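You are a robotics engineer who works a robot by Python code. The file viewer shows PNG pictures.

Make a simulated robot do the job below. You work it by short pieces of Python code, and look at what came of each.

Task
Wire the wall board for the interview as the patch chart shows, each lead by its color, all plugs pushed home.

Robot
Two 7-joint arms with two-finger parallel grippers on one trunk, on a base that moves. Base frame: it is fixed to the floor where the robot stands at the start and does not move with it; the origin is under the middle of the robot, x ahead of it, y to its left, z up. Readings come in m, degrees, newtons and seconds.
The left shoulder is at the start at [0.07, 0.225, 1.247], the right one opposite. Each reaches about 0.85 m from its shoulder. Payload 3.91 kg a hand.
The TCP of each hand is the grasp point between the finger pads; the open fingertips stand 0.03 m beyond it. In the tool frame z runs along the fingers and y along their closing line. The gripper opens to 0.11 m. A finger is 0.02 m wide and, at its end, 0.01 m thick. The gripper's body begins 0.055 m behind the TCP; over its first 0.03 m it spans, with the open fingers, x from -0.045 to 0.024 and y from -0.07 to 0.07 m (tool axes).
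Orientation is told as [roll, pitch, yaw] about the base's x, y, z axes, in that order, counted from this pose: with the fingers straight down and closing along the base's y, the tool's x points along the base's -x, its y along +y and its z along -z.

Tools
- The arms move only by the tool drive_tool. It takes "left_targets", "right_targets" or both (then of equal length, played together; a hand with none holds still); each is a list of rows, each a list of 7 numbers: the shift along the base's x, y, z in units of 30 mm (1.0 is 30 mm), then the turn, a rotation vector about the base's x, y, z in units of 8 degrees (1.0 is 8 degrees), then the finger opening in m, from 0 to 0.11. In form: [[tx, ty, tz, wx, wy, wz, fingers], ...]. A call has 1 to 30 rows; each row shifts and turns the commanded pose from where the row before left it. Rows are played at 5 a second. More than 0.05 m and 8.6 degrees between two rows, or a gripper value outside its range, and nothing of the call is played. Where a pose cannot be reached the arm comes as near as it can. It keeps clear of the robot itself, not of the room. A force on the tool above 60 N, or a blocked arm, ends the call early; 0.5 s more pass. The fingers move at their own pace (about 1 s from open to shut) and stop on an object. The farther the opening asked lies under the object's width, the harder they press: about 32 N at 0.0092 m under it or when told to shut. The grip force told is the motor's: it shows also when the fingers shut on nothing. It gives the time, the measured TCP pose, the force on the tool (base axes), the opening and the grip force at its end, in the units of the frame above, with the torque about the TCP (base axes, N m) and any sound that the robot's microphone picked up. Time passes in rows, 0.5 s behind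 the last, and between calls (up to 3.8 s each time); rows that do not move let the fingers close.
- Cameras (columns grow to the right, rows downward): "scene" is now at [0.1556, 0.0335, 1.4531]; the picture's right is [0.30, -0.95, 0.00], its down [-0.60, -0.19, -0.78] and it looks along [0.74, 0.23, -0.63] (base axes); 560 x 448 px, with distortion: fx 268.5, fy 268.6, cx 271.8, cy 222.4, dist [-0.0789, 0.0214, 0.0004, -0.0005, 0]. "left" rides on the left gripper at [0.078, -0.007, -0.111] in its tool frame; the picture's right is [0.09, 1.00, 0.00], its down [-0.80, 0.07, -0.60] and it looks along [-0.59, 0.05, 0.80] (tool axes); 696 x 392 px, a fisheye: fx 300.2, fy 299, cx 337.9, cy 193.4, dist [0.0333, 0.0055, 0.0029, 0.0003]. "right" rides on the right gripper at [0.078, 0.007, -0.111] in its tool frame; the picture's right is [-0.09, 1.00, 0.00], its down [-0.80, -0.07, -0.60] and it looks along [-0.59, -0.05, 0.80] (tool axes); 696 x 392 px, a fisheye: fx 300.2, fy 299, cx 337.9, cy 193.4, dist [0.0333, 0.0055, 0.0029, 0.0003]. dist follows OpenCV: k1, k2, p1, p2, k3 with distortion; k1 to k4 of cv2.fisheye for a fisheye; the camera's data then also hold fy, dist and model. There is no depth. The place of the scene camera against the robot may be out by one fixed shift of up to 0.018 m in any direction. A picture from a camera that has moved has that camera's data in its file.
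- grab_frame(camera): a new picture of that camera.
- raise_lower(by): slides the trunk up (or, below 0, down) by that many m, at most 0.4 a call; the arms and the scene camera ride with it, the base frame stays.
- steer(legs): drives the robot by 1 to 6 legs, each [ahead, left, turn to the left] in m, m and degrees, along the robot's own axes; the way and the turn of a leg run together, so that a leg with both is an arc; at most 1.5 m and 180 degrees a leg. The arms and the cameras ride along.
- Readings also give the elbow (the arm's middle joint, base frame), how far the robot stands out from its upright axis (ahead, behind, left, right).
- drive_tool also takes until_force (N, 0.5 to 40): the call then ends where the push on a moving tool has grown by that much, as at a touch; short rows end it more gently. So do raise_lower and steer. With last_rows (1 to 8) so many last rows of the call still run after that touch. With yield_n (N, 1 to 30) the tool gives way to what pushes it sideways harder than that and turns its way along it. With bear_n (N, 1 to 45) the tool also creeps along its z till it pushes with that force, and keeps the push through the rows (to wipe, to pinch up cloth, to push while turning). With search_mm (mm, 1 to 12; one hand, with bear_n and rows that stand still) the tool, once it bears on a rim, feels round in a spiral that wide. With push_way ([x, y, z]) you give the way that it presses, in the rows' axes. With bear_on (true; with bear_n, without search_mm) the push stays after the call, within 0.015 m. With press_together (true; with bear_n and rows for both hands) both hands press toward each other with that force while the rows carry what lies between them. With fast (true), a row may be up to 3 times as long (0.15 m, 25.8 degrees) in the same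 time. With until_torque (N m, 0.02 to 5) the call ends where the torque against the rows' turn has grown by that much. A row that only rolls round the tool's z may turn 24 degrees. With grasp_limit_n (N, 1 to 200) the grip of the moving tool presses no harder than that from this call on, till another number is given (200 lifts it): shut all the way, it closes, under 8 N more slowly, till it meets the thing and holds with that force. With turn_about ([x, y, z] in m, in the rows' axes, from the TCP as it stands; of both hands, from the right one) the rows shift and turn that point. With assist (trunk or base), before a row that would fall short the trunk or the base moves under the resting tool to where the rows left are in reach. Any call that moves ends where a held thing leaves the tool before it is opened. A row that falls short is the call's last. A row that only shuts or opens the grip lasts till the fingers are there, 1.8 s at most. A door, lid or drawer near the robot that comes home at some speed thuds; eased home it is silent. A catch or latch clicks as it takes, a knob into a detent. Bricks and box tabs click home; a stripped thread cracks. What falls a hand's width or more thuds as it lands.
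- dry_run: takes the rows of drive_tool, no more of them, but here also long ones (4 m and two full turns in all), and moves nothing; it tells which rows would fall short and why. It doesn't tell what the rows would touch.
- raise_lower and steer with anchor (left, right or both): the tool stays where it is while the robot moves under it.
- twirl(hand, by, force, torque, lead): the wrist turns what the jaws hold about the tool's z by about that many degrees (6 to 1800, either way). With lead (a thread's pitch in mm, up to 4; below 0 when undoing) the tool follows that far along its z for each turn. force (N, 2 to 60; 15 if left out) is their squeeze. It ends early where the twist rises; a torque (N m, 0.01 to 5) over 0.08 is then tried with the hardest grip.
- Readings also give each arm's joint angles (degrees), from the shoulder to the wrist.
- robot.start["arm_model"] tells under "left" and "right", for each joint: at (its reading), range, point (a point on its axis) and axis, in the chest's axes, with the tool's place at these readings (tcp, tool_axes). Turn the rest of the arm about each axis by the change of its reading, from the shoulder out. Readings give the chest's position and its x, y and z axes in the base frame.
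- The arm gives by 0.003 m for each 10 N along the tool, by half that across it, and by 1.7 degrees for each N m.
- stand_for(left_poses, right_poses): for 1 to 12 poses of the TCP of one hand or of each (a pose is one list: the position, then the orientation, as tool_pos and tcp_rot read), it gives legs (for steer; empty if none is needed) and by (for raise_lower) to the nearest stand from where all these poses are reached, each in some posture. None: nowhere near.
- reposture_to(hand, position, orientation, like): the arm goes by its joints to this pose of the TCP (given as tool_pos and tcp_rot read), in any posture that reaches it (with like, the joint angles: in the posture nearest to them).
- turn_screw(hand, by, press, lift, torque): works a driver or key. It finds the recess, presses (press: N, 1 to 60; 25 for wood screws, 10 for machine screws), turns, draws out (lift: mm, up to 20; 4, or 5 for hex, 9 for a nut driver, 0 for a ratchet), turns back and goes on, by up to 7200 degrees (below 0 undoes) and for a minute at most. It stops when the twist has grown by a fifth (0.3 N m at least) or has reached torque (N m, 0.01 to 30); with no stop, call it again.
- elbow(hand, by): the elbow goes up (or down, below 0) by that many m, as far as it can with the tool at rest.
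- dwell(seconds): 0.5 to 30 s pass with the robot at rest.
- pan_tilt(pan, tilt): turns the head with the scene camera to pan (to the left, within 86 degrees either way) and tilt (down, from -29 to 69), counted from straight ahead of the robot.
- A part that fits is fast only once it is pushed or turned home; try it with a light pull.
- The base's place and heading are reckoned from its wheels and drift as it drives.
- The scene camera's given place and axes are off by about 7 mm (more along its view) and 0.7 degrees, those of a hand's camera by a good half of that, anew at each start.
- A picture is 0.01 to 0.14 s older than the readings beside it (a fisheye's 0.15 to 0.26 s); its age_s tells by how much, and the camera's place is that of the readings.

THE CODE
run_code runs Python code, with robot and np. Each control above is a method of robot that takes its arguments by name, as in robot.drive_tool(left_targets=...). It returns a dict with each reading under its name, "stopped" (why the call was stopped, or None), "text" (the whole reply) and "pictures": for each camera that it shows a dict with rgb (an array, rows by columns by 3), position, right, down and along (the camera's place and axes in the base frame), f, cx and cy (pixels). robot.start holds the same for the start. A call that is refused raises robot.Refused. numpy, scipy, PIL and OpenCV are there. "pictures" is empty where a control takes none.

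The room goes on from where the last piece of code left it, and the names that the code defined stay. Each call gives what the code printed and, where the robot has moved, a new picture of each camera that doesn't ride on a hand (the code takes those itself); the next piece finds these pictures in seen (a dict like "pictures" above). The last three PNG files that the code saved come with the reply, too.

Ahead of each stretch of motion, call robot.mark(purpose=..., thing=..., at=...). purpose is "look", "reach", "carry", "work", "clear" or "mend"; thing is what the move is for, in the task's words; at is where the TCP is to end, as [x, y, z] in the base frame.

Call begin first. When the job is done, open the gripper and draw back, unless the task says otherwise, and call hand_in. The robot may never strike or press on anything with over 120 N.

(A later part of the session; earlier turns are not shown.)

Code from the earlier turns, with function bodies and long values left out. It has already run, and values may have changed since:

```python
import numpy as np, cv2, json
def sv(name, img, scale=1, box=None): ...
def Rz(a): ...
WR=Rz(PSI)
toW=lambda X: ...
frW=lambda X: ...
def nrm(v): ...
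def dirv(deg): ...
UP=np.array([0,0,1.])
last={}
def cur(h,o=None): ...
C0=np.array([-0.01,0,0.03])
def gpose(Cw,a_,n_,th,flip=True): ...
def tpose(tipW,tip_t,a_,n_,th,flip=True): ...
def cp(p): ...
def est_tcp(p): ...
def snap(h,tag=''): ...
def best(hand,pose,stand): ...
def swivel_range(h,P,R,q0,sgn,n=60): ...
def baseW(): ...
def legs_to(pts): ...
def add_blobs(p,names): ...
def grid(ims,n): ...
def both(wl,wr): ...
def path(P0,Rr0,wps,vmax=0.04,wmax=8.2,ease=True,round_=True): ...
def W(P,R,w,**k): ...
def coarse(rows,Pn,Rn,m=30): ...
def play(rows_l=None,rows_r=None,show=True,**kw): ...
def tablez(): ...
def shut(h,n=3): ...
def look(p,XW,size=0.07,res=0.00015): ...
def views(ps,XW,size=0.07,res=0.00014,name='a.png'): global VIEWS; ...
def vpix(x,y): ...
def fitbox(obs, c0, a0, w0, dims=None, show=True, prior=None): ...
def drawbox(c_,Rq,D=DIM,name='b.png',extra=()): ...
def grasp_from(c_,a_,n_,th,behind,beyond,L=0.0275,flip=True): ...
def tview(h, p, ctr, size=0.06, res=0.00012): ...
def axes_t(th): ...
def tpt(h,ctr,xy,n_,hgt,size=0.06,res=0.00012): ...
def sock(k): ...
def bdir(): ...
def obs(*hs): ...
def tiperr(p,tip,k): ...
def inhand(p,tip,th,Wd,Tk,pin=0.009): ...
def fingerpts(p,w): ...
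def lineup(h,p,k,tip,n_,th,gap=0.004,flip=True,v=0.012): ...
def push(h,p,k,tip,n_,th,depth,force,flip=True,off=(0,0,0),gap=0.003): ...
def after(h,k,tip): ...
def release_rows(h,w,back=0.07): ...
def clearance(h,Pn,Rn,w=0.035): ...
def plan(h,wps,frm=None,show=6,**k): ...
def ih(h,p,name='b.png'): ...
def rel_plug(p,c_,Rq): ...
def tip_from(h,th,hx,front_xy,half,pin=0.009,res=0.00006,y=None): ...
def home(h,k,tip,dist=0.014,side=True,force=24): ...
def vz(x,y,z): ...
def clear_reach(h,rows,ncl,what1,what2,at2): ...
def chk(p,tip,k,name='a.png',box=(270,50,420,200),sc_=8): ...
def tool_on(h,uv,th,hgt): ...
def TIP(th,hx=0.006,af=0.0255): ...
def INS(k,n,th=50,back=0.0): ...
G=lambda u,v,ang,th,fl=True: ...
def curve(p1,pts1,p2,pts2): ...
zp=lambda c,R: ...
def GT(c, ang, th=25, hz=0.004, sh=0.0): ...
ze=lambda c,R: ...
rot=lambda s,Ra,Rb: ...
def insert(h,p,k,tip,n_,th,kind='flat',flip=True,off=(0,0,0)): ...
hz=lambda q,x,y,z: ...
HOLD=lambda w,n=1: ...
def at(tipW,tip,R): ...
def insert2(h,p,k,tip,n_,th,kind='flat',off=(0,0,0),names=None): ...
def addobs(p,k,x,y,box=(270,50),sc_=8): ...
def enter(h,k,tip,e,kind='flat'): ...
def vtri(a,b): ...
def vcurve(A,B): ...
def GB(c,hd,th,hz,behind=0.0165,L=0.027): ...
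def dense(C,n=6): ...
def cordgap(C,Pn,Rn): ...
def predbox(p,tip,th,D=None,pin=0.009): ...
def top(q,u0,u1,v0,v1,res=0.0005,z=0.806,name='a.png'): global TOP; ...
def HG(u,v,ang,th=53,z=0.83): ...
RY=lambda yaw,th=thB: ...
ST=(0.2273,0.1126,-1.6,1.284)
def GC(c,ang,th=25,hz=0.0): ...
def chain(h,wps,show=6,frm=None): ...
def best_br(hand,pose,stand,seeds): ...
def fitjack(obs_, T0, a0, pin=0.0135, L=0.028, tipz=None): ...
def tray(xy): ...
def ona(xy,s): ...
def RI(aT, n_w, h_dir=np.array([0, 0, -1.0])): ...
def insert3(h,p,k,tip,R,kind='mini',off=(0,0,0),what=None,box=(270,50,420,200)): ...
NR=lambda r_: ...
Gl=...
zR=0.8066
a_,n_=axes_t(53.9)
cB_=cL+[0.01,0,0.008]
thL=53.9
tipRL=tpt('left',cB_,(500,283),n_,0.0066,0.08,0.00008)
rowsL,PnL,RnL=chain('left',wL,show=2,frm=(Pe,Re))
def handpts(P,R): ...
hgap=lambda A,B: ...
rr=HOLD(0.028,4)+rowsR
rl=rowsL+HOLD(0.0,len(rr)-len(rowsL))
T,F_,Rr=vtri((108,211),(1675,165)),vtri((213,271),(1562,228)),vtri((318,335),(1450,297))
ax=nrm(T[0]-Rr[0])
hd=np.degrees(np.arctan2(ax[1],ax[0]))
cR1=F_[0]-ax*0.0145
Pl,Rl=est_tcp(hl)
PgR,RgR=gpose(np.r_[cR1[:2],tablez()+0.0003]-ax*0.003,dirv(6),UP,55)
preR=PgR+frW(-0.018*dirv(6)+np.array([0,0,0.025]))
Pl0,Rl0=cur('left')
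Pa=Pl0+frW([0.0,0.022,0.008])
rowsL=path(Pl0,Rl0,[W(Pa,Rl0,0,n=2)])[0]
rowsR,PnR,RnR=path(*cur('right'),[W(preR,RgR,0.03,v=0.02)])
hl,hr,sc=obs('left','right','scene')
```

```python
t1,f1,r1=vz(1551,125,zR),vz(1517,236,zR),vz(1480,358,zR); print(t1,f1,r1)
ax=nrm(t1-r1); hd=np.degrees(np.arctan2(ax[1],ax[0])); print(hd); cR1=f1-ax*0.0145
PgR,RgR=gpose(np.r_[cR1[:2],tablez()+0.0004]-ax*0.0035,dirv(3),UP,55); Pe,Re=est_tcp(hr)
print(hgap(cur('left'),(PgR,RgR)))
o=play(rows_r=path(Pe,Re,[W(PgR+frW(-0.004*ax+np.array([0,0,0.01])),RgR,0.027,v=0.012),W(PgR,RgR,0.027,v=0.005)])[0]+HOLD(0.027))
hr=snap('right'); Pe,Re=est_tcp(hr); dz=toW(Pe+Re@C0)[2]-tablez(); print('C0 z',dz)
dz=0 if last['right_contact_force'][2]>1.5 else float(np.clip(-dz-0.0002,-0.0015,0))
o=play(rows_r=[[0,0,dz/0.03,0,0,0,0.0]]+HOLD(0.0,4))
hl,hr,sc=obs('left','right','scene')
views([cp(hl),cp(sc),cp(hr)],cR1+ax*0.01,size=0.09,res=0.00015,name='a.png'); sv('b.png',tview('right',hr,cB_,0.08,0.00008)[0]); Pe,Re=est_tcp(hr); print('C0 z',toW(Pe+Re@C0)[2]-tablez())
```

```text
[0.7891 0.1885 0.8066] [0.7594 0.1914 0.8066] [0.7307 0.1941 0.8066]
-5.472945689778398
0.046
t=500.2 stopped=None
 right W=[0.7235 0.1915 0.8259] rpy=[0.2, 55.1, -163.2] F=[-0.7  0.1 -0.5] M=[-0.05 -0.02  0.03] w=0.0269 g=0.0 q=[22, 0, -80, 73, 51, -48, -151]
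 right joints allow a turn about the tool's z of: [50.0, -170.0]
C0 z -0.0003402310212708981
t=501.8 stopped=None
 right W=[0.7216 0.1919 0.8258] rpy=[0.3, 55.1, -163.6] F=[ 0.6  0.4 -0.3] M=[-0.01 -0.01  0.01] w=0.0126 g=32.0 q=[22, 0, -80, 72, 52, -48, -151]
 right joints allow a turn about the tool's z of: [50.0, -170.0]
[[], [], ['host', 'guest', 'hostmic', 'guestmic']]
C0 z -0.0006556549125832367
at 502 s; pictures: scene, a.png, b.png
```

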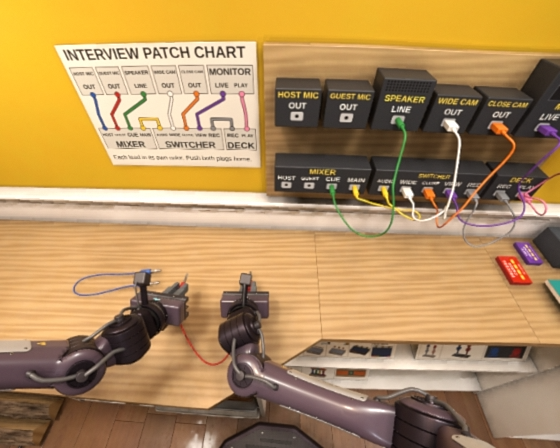

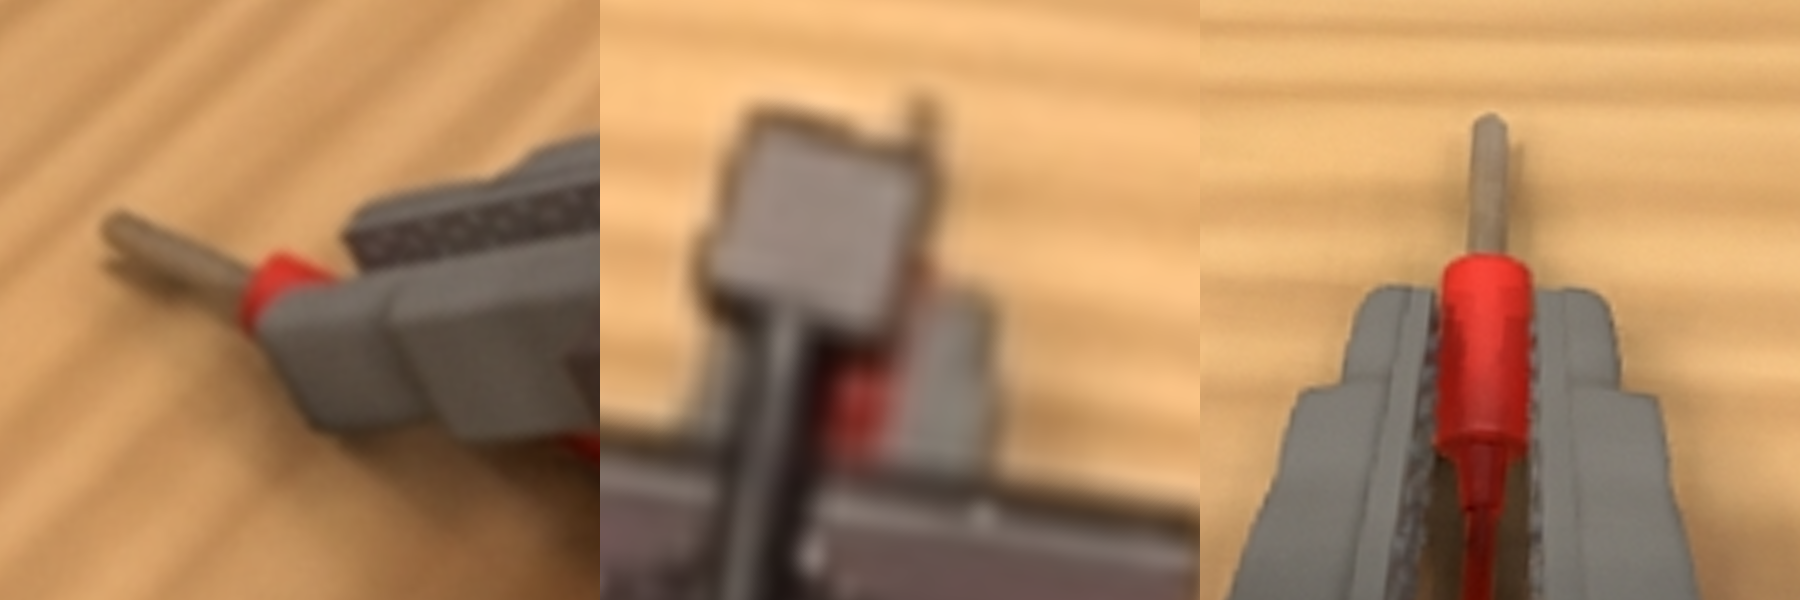

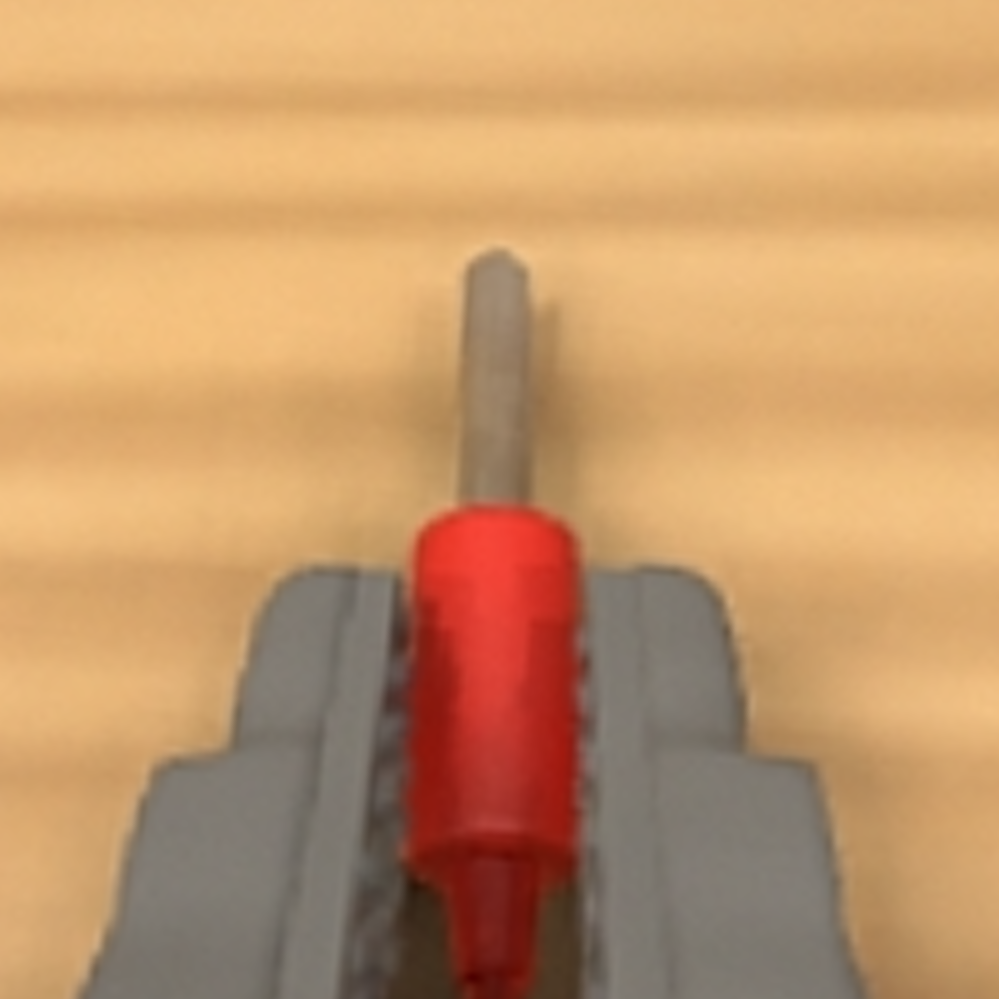

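```python
thR=55.1; a_,n_=axes_t(thR)
for pr in (((104,222),(1491,114)),((262,294),(1488,270))):
    X,e=vtri(*pr); x=Re.T@(frW(X)-Pe)-C0; print(X,e,x@a_,x@n_,x[1])
tipRR=tpt('right',cB_,(498,250),n_,0.0068,0.08,0.00008); print(tipRR,(tipRR-C0)@a_)
tipRL=tpt('left',cB_,(500,283),axes_t(thL)[1],0.0072,0.08,0.00008)
aW=bdir(); nRR=NR(-30); nRL=NR(45)
P1,R1=tpose(sock('guestmic')-0.018*aW,tipRR,aW,nRR,thR)
wR=[W(*at([0.79,0.17,0.86],tipRR,Re),0,v=0.025),W(*at([0.81,0.06,1.05],tipRR,rot(0.6,Re,R1)),0),W(*at([0.835,0.0,1.19],tipRR,R1),0),W(*at(sock('guestmic')-0.045*aW,tipRR,R1),0,v=0.03),W(P1,R1,0,v=0.014)]
rowsR,PnR,RnR=chain('right',wR,show=3,frm=(Pe,Re)); clearance('right',PnR,RnR); print(cordgap(Gl,PnR,RnR))
Pl,Rl=cur('left'); PL1,RL1=tpose(np.array([0.81,0.14,1.04]),tipRL,aW,nRL,thL)
wL=[W(Pl+frW([0.005,0,0.02]),Rl,0,n=3),W(*at([0.78,0.27,0.97],tipRL,rot(0.5,Rl,RL1)),0,n=5),W(PL1,RL1,0,n=7)]
rowsL,PnL,RnL=chain('left',wL,show=3); clearance('left',PnL,RnL)
bR=tipRR-a_*0.07; bL=tipRL-axes_t(thL)[0]*0.07; m=max(len(PnR),len(PnL)); ix=lambda A,i:A[min(i,len(A)-1)]
print([(float(hgap((ix(PnL,i),ix(RnL,i)),(ix(PnR,i),ix(RnR,i)))),round(float(np.linalg.norm(ix(PnL,i)+ix(RnL,i)@bL-ix(PnR,i)-ix(RnR,i)@bR)),2)) for i in range(m)])
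```

```text
[0.7896 0.1957 0.8072] 0.3 0.049284502103856175 0.006684466696962464 -0.0005491197420156495
[0.7602 0.194  0.8064] 0.2 0.0199029272669811 0.005805387483946107 -0.00023895985172070125
[ 0.0236 -0.0006  0.0663] 0.049027996116636406
15 every row is in reach
0 [  28    2  -87   72   49  -54 -141] 0.0 elb [ 0.43 -0.11  1.02]
3 [  45   16  -98   94   40  -70 -123] 0.0 elb [ 0.49 -0.19  1.07]
6 [  42   33  -77  116   13  -71 -107] 0.0 elb [ 0.46 -0.27  1.09]
9 [ 19  20 -24 126 -40 -71 -93] 0.0 elb [ 0.39 -0.22  1.02]
12 [  20  -23    5  127  -32  -90 -144] 0.0396 elb [ 0.4  -0.01  1.03]
13 [  25  -23    5  123  -22  -92 -152] 0.0283 elb [ 0.43 -0.01  1.04]
14 [  28  -23    6  120  -22  -91 -152] 0.0223 elb [ 0.44 -0.01  1.05]
15 [  30  -23    8  117  -26  -90 -148] 0.0204 elb [ 0.45 -0.01  1.05]
clear: body-board 0.111 (row 15), fingers-board 0.057, body-table 0.021, fingers-table 0.001
[0.222 0.204 0.187 0.164 0.141 0.125 0.108 0.089 0.084 0.094 0.111 0.107 0.093 0.081 0.077 0.073]
15 every row is in reach
0 [  50   74 -111  120   32  -39 -108] 0.0 elb [0.38 0.61 1.21]
3 [  34   77  -90  123   26  -39 -110] 0.0 elb [0.36 0.62 1.21]
6 [ 31  76 -75 127  12 -40 -92] 0.0 elb [0.36 0.62 1.21]
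9 [ 30  71 -65 129   1 -41 -78] 0.0 elb [0.38 0.61 1.19]
12 [ 30  62 -59 128  -3 -44 -71] 0.0 elb [0.4  0.58 1.15]
15 [ 31  51 -57 125  -5 -47 -67] 0.0 elb [0.42 0.55 1.12]
clear: body-board 0.181 (row 15), fingers-board 0.129, body-table 0.079, fingers-table 0.057
[(0.046, 0.18), (0.049, 0.19), (0.056, 0.2), (0.074, 0.21), (0.084, 0.21), (0.092, 0.21), (0.102, 0.22), (0.116, 0.23), (0.131, 0.23), (0.145, 0.24), (0.163, 0.25), (0.183, 0.26), (0.201, 0.27), (0.208, 0.28), (0.194, 0.26), (0.179, 0.24)]
at 502 s; pictures: scene
```

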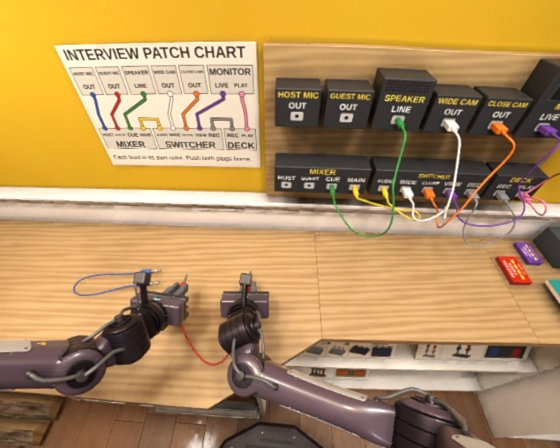

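```python
for lean,yawm,mid in ((-40,20,[0.80,0.05,1.02]),(-45,30,[0.80,0.05,1.02]),(-35,35,[0.79,0.04,1.0])):
    nRR=NR(lean); P1,R1=tpose(sock('guestmic')-0.018*aW,tipRR,aW,nRR,thR)
    Rm=WR@Rz(np.radians(yawm))@WR.T@rot(0.9,Re,R1)
    wR=[W(*at([0.79,0.17,0.86],tipRR,rot(0.15,Re,Rm)),0,v=0.025),W(*at(mid,tipRR,Rm),0),W(*at([0.835,-0.005,1.19],tipRR,R1),0),W(*at(sock('guestmic')-0.045*aW,tipRR,R1),0,v=0.03),W(P1,R1,0,v=0.014),W(P1+frW(0.052*aW),R1,0)]
    print(lean,yawm); rowsR,PnR,RnR=chain('right',wR,show=4,frm=(Pe,Re)); print(cordgap(Gl,PnR,RnR))
```

```text
-40 20
17 every row is in reach
0 [  28    2  -87   72   49  -54 -141] 0.0 elb [ 0.43 -0.11  1.02]
4 [  35   30  -79  106   16  -55 -112] 0.0 elb [ 0.44 -0.26  1.07]
8 [ 31  57 -48 120 -25 -20 -73] 0.0 elb [ 0.38 -0.36  1.14]
12 [ 52  55 -40 127 -53 -35 -35] 0.0 elb [ 0.43 -0.36  1.18]
16 [ 69  50 -50 112 -54 -30 -33] 0.0 elb [ 0.47 -0.35  1.22]
17 [ 71  46 -52 103 -51 -28 -39] 0.0 elb [ 0.49 -0.33  1.22]
[0.222 0.202 0.182 0.155 0.122 0.093 0.072 0.062 0.054 0.064 0.075 0.084 0.095 0.087 0.08  0.072 0.055 0.026]
-45 30
17 every row is in reach
0 [  28    2  -87   72   49  -54 -141] 0.0 elb [ 0.43 -0.11  1.02]
4 [  33   32  -74  106    7  -51 -109] 0.0 elb [ 0.43 -0.26  1.06]
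8 [ 32  56 -46 113 -31  -4 -75] 0.0 elb [ 0.39 -0.36  1.14]
12 [ 47  58 -38 127 -46 -30 -37] 0.0 elb [ 0.42 -0.37  1.18]
16 [ 64  51 -46 113 -51 -28 -34] 0.0 elb [ 0.47 -0.35  1.21]
17 [ 67  47 -49 104 -48 -27 -39] 0.0 elb [ 0.48 -0.33  1.21]
[0.222 0.201 0.18  0.152 0.115 0.082 0.055 0.041 0.032 0.041 0.057 0.072 0.089 0.088 0.079 0.068 0.05  0.02 ]
-35 35
18 every row is in reach
0 [  28    2  -87   72   49  -54 -141] 0.0 elb [ 0.43 -0.11  1.02]
4 [  35   31  -78  105    9  -52 -112] 0.0 elb [ 0.44 -0.26  1.07]
8 [ 35  59 -52 113 -30  -5 -84] 0.0 elb [ 0.39 -0.37  1.15]
12 [ 49  59 -44 126 -46 -29 -47] 0.0 elb [ 0.42 -0.37  1.19]
16 [ 73  52 -53 116 -60 -32 -30] 0.0 elb [ 0.47 -0.35  1.24]
18 [ 77  46 -58 103 -54 -29 -38] 0.0 elb [ 0.5  -0.33  1.24]
[0.222 0.201 0.181 0.155 0.118 0.084 0.055 0.039 0.027 0.032 0.048 0.063 0.08  0.093 0.086 0.08  0.076 0.06  0.031]
at 502 s; pictures: scene
```

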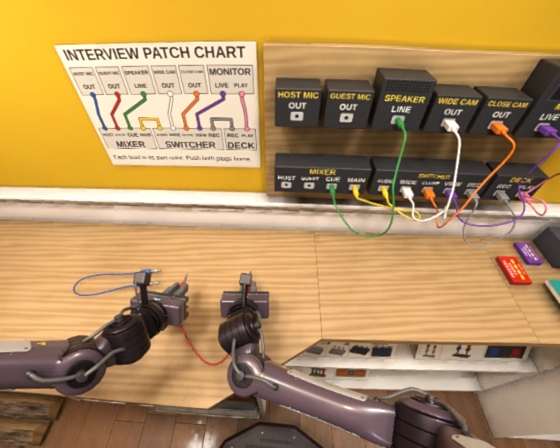

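```python
nRR=NR(-37); P1,R1=tpose(sock('guestmic')-0.018*aW,tipRR,aW,nRR,thR)
Rm=WR@Rz(np.radians(22))@WR.T@rot(0.9,Re,R1)
wR=[W(*at([0.79,0.17,0.86],tipRR,rot(0.15,Re,Rm)),0,v=0.025),W(*at([0.795,0.05,1.02],tipRR,Rm),0),W(*at([0.835,-0.005,1.19],tipRR,R1),0),W(*at(sock('guestmic')-0.045*aW,tipRR,R1),0,v=0.03),W(P1,R1,0,v=0.014)]
rowsR,PnR,RnR=chain('right',wR,show=0,frm=(Pe,Re))
m=max(len(PnR),len(PnL)); print([(float(hgap((ix(PnL,i),ix(RnL,i)),(ix(PnR,i),ix(RnR,i)))),round(float(np.linalg.norm(ix(PnL,i)+ix(RnL,i)@bL-ix(PnR,i)-ix(RnR,i)@bR)),2)) for i in range(m)])
rl=rowsL+HOLD(0.0,len(rowsR)-len(rowsL)); rr=rowsR+HOLD(0.0,len(rl)-len(rowsR)); t=robot.dry_run(left_targets=rl,right_targets=rr)['text']; print(t)
if t.startswith('every row'):
    robot.mark(purpose='carry',thing='red plugs to GUEST MIC OUT and MIXER GUEST',at=list(map(float,P1)))
    o=play(rows_l=rl,rows_r=rr+HOLD(0.0)); k='guestmic'
    hr,hl,sc=obs('right','left','scene'); print(tiperr(hr,tipRR,k)); chk(hr,tipRR,k,box=(270,30,420,180))
    Pe,Re=est_tcp(hr); views([cp(hr),cp(sc),cp(hl)],toW(Pe+Re@tipRR)-0.015*aW,size=0.09,res=0.00015,name='b.png')
```

```text
16 every row is in reach
[(0.046, 0.18), (0.053, 0.19), (0.066, 0.2), (0.087, 0.21), (0.104, 0.22), (0.121, 0.22), (0.142, 0.23), (0.163, 0.24), (0.182, 0.25), (0.179, 0.25), (0.177, 0.24), (0.178, 0.25), (0.183, 0.25), (0.191, 0.26), (0.196, 0.26), (0.185, 0.24), (0.188, 0.24)]
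every row is in reach
t=506.3 stopped=None
 left W=[0.748  0.1521 1.0521] rpy=[58.8, 35.0, -122.6] F=[-0.8 -0.4  0.4] M=[-0.01  0.02  0.  ] w=0.0125 g=31.7 q=[71, 56, -98, 126, 0, -47, -46]
 right W=[ 0.8186 -0.0225  1.2303] rpy=[-52.8, 41.2, 153.3] F=[ 0.7 -0.8  0.5] M=[ 0.03 -0.02  0.01] w=0.0126 g=32.1 q=[56, 40, -29, 114, -70, -39, -38]
 left joints allow a turn about the tool's z of: [150.0, -300.0] | right joints allow a turn about the tool's z of: [220.0, -140.0]
[['hostmic', 'guestmic'], ['host', 'guest', 'guestmic'], ['host', 'guest', 'hostmic']]
[-0.0175 -0.0002  0.0016]
at 506 s; pictures: scene, a.png, b.png
```

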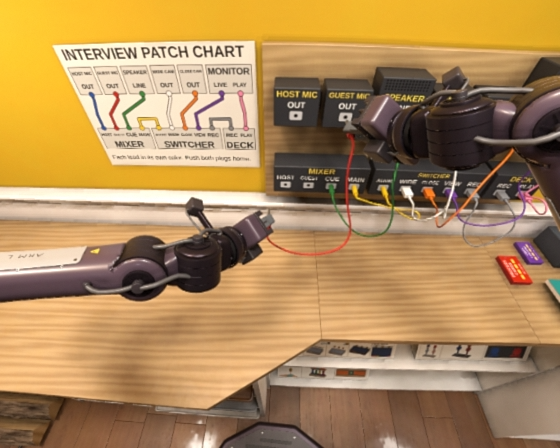

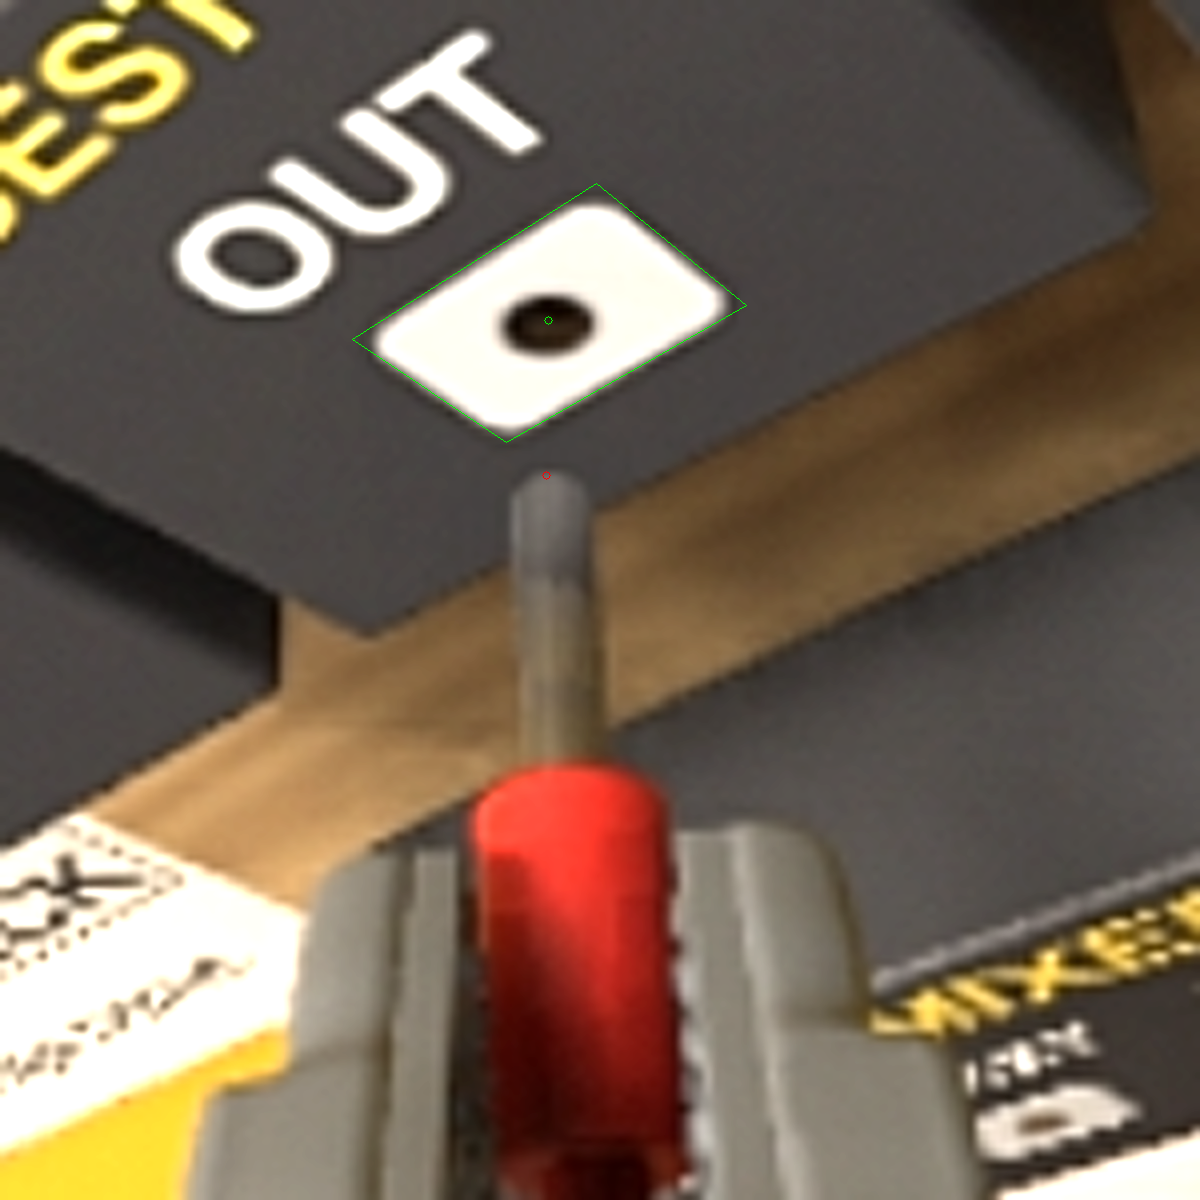

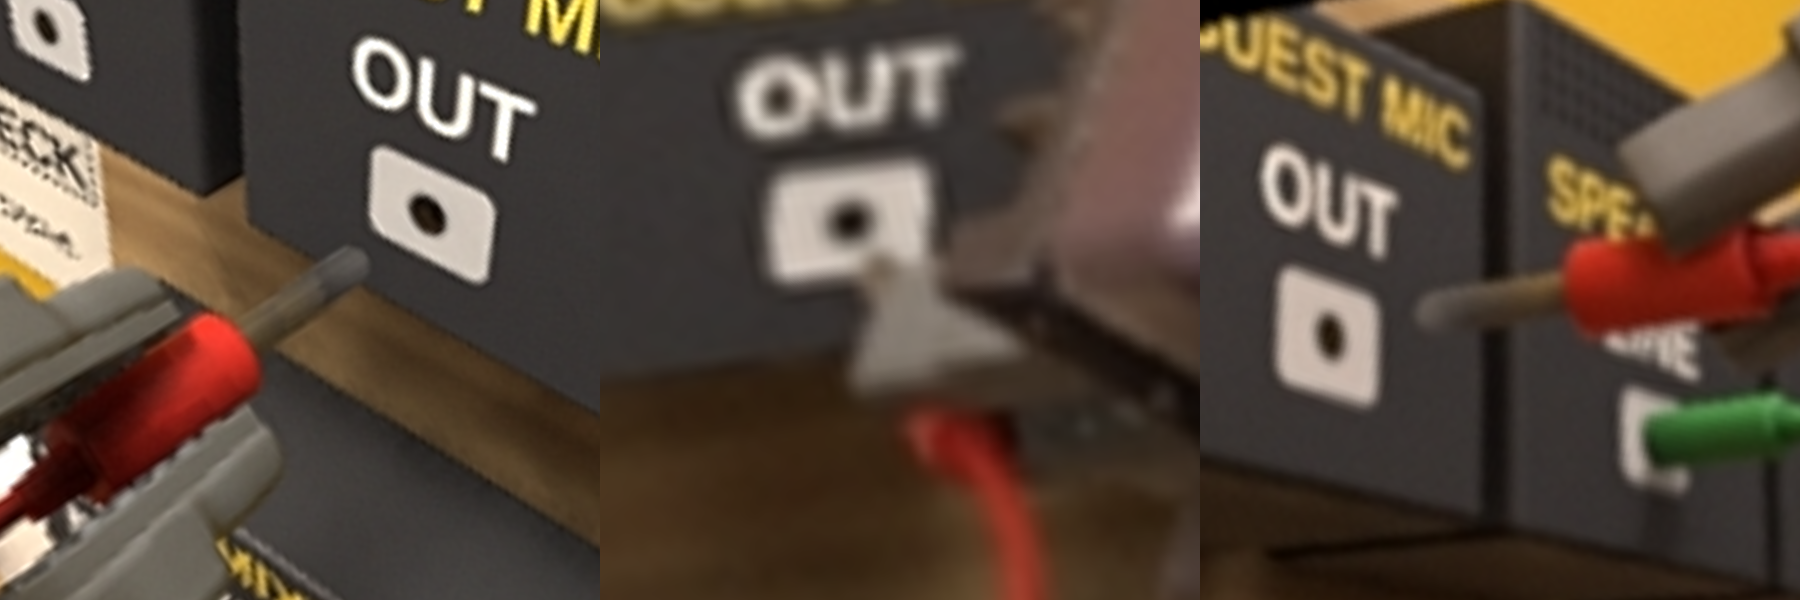

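```python
Tt,Hh_,Ss=vtri((367,256),(1416,314)),vtri((428,216),(1330,338)),vtri((232,352),(1580,289)); print(Tt,Hh_,Ss)
print('tip-hole',Tt[0]-Hh_[0],'model',tiperr(hr,tipRR,k),'axis',nrm(Tt[0]-Ss[0]),aW)
```

```text
(array([ 0.8869, -0.011 ,  1.2165]), np.float64(0.3)) (array([ 0.9035, -0.0104,  1.215 ]), np.float64(0.1)) (array([ 0.8571, -0.0107,  1.216 ]), np.float64(0.3))
tip-hole [-0.0165 -0.0005  0.0015] model [-0.0175 -0.0002  0.0016] axis [ 0.9998 -0.0075  0.0171] [ 1.      0.0092 -0.    ]
at 506 s; pictures: none, as the robot has not moved
```

```python
hr=insert3('right',hr,k,tipRR,R1,'big',what='red plug into GUEST MIC OUT',box=(270,30,420,180))
hl=snap('left'); views([cp(hl)],sock(k)-0.015*aW,size=0.09,res=0.00015,name='c.png')
```

```text
lined up [-0.0054  0.0009 -0.0004]
t=511.1 stopped=stopped in row 16 (right hand): the force on the tool changed by as much as was asked; the commanded pose now lies on the row's line, as far along as the tool got
 right W=[ 0.855  -0.0226  1.2304] rpy=[-52.9, 40.9, 153.3] F=[-0.1 -0.1  0.5] M=[ 0.01 -0.08  0.  ] w=0.0126 g=32.1 q=[58, 37, -31, 106, -65, -38, -45]
 right joints allow a turn about the tool's z of: [240.0, -140.0] | stopped in row 16 (right hand): the force on the tool changed by as much as was asked; the commanded pose now lies on the row's line, as far along as the tool got
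['hostmic']
tip err [0.0189 0.0003 0.0005]
t=513.0 stopped=None
 right W=[ 0.8659 -0.023   1.2303] rpy=[-52.6, 40.8, 153.7] F=[-14.    0.3   0.5] M=[-0.    0.2   0.14] w=0.0126 g=31.8 q=[60, 36, -32, 102, -64, -38, -48]
 right joints allow a turn about the tool's z of: [220.0, -140.0] | heard: snap
t=513.9 stopped=None
 right W=[ 0.8657 -0.0228  1.2299] rpy=[-53.2, 40.9, 153.0] F=[3.1 0.1 0.7] M=[ 0.03 -0.04  0.03] w=0.0126 g=32.3 q=[59, 36, -32, 104, -64, -38, -47]
 right joints allow a turn about the tool's z of: [230.0, -140.0]
['hostmic']
tip err [0.0299 0.     0.0007]
at 514 s; pictures: scene, b.png, a.png, c.png
```

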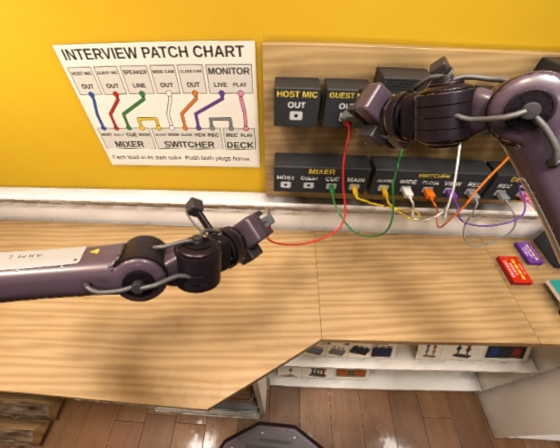

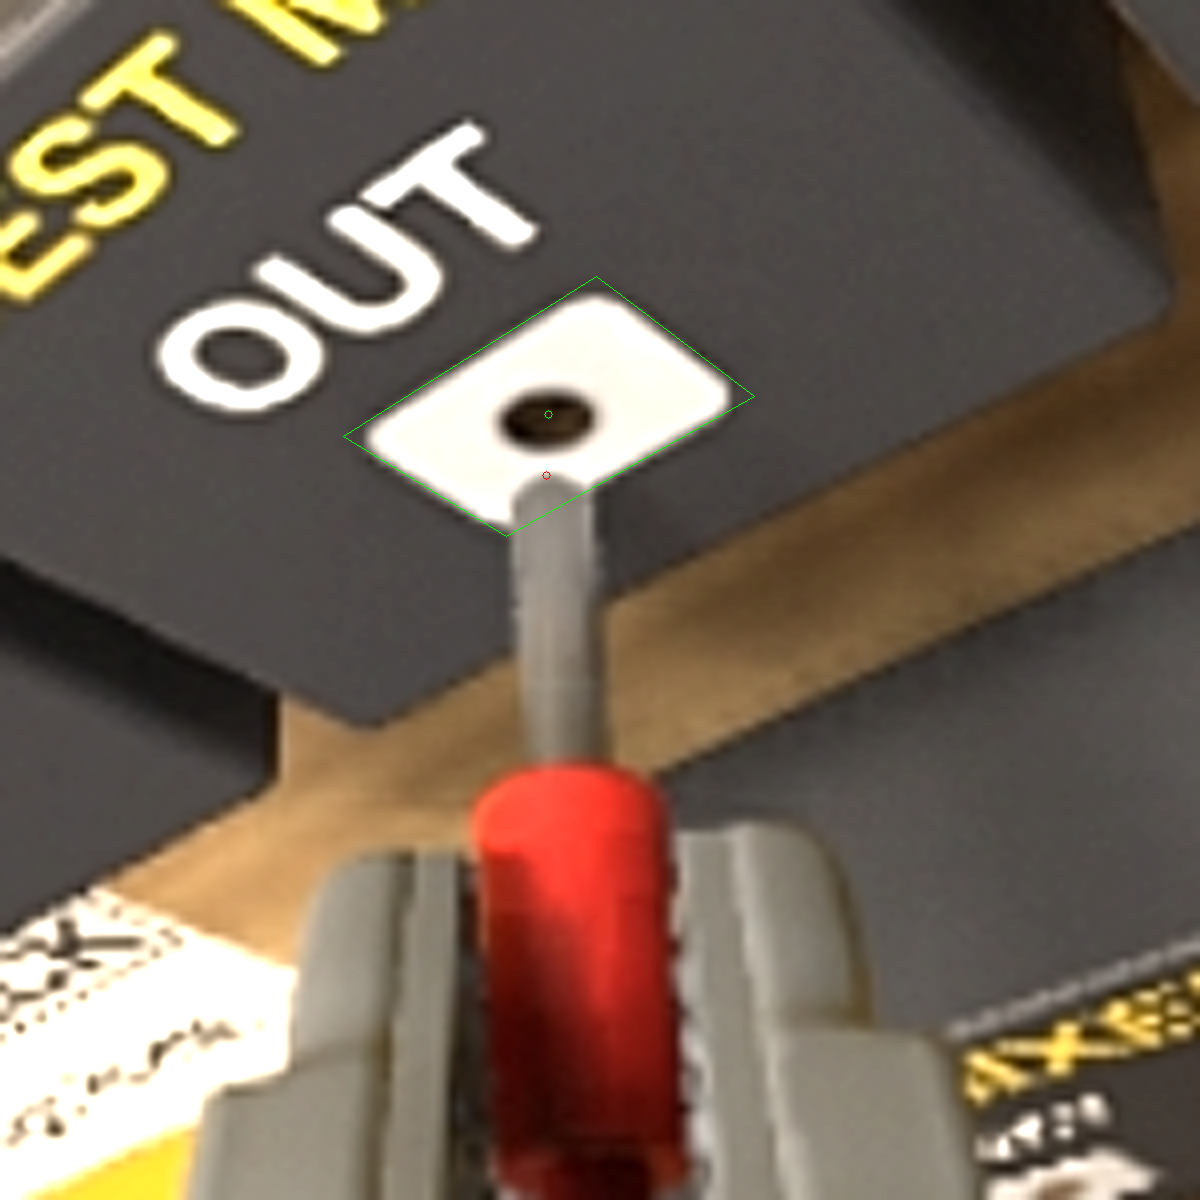

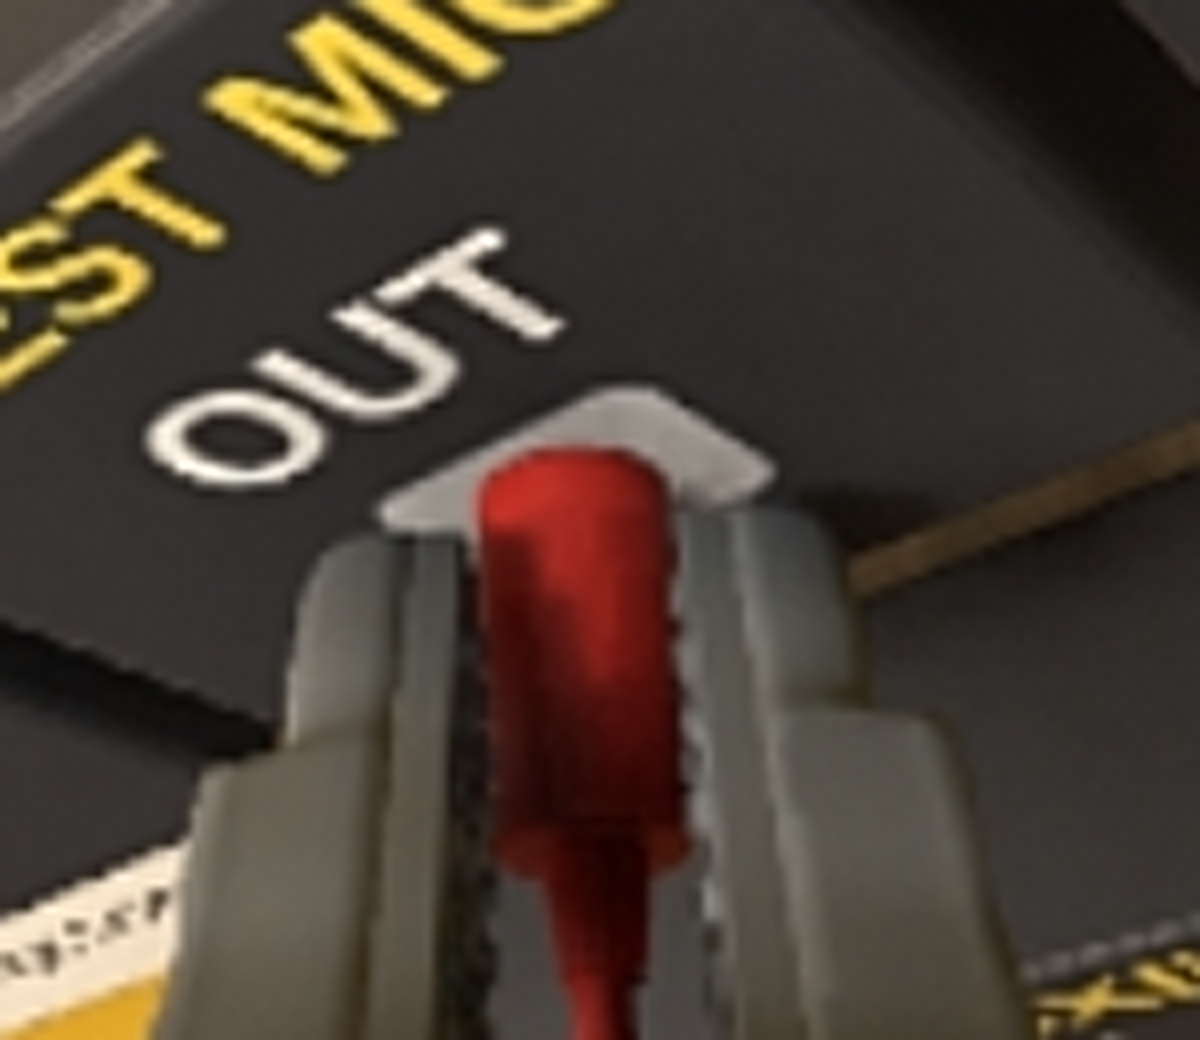

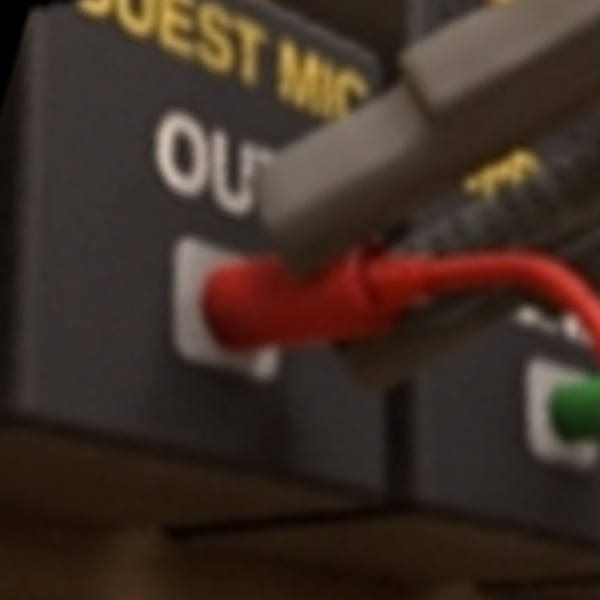

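```python
Pc,Rc=cur('right')
wR=[W(Pc,Rc,0.03,n=3),W(Pc-0.03*Rc[:,2],Rc,0.03,v=0.016),W(Pc-0.06*Rc[:,2]+frW([-0.02,0,-0.005]),Rc,0.03),W(frW([0.74,-0.07,1.19]),Rc,0.03)]
rowsR,PnR,RnR=chain('right',wR,show=0); print(cordgap(Gl,PnR,RnR))
k='guest'; aW=bdir(); nRL=NR(58); PL1,RL1=tpose(sock(k)-0.018*aW,tipRL,aW,nRL,thL); Pl,Rl=est_tcp(hl)
rowsL,PnL,RnL=chain('left',[W(*at(sock(k)-0.045*aW+[0,0.01,0],tipRL,RL1),0,v=0.03),W(PL1,RL1,0,v=0.014)],show=0,frm=(Pl,Rl)); clearance('left',PnL,RnL,w=0.013); print(cordgap(Gl,PnL,RnL),hgap((PL1,RL1),(PnR[-1],RnR[-1])))
robot.mark(purpose='clear',thing='red plug in GUEST MIC OUT',at=list(map(float,PnR[-1])))
o=play(rows_r=rowsR[:6],show=False)
robot.mark(purpose='carry',thing='other red plug to MIXER GUEST',at=list(map(float,PL1)))
o=play(rows_l=rowsL+HOLD(0.0),rows_r=rowsR[6:])
hr,hl,sc=obs('right','left','scene'); print(tiperr(hl,tipRL,k)); chk(hl,tipRL,k,box=(260,30,410,180))
Pl,Rl=est_tcp(hl); views([cp(hl),cp(sc),cp(hr)],toW(Pl+Rl@tipRL)-0.01*aW,size=0.09,res=0.00015,name='b.png')
```

```text
9 every row is in reach
[0.032 0.032 0.032 0.032 0.041 0.054 0.061 0.063 0.06  0.065]
6 every row is in reach
clear: body-board 0.106 (row 6), fingers-board 0.054, body-table 0.192, fingers-table 0.214
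[0.153 0.129 0.105 0.082 0.064 0.055 0.046] 0.102
t=519.1 stopped=None
 left W=[0.8209 0.0619 1.0448] rpy=[69.7, 25.5, -116.9] F=[-0.1  0.6  0.5] M=[-0.    0.04  0.01] w=0.0125 g=31.9 q=[67, 37, -95, 105, 8, -40, -41]
 right W=[ 0.7392 -0.0703  1.1909] rpy=[-53.2, 40.9, 153.0] F=[ 0.1 -0.8  0.1] M=[-0.   -0.01 -0.01] w=0.0296 g=0.1 q=[38, 62, -21, 133, -59, -31, -34]
 left joints allow a turn about the tool's z of: [180.0, -250.0] | right joints allow a turn about the tool's z of: [210.0, -140.0]
[['guest', 'hostmic'], ['guest'], ['host', 'guest', 'hostmic']]
[-0.0189 -0.0005  0.0007]
at 519 s; pictures: scene, a.png, b.png
```

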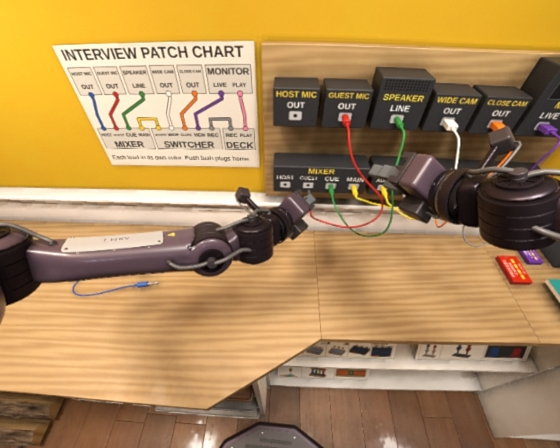

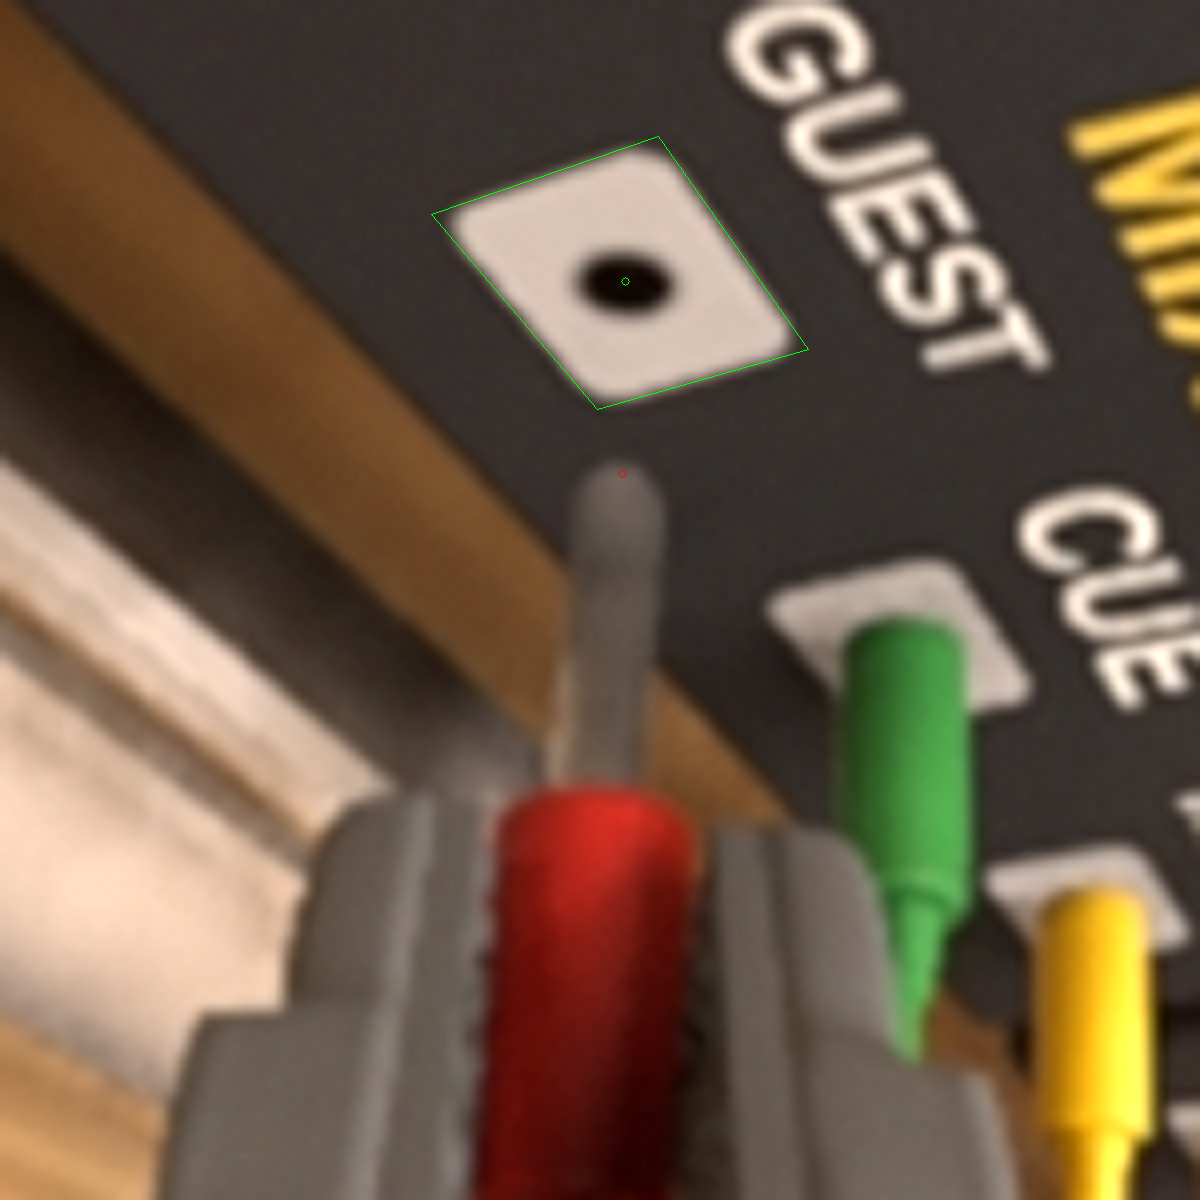

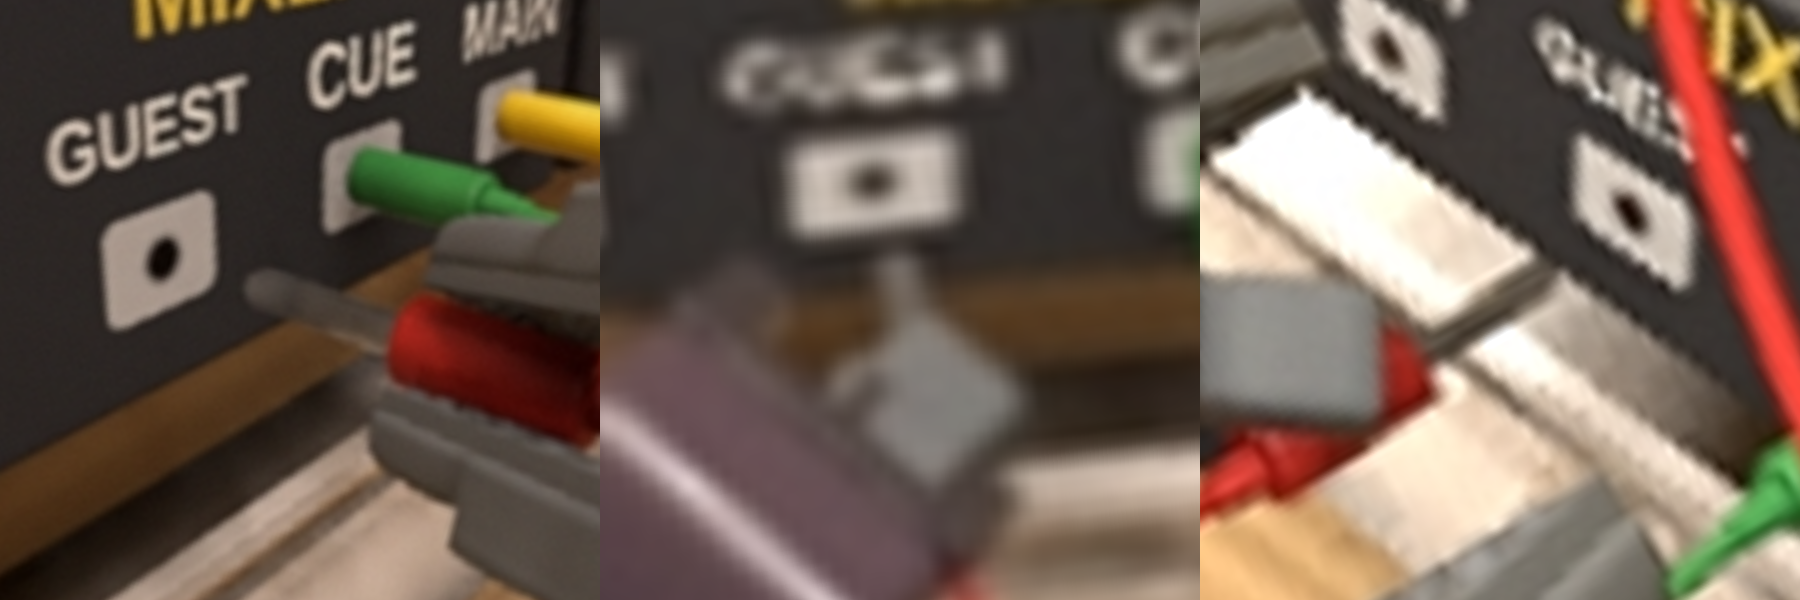

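```python
Tt,Hh_=vtri((246,284),(1550,263)),vtri((163,260),(1632,213)); print(Tt,Hh_,'tip-hole',Tt[0]-Hh_[0])
sv('a.png',hr['rgb'],2); views([cp(hr),cp(sc),cp(hl)],[0.81,-0.02,1.1],size=0.33,res=0.0005,name='b.png')
```

```text
(array([0.8853, 0.0474, 1.0357]), np.float64(0.5)) (array([0.9034, 0.0477, 1.035 ]), np.float64(0.4)) tip-hole [-0.018  -0.0003  0.0007]
at 519 s; pictures: a.png, b.png
```

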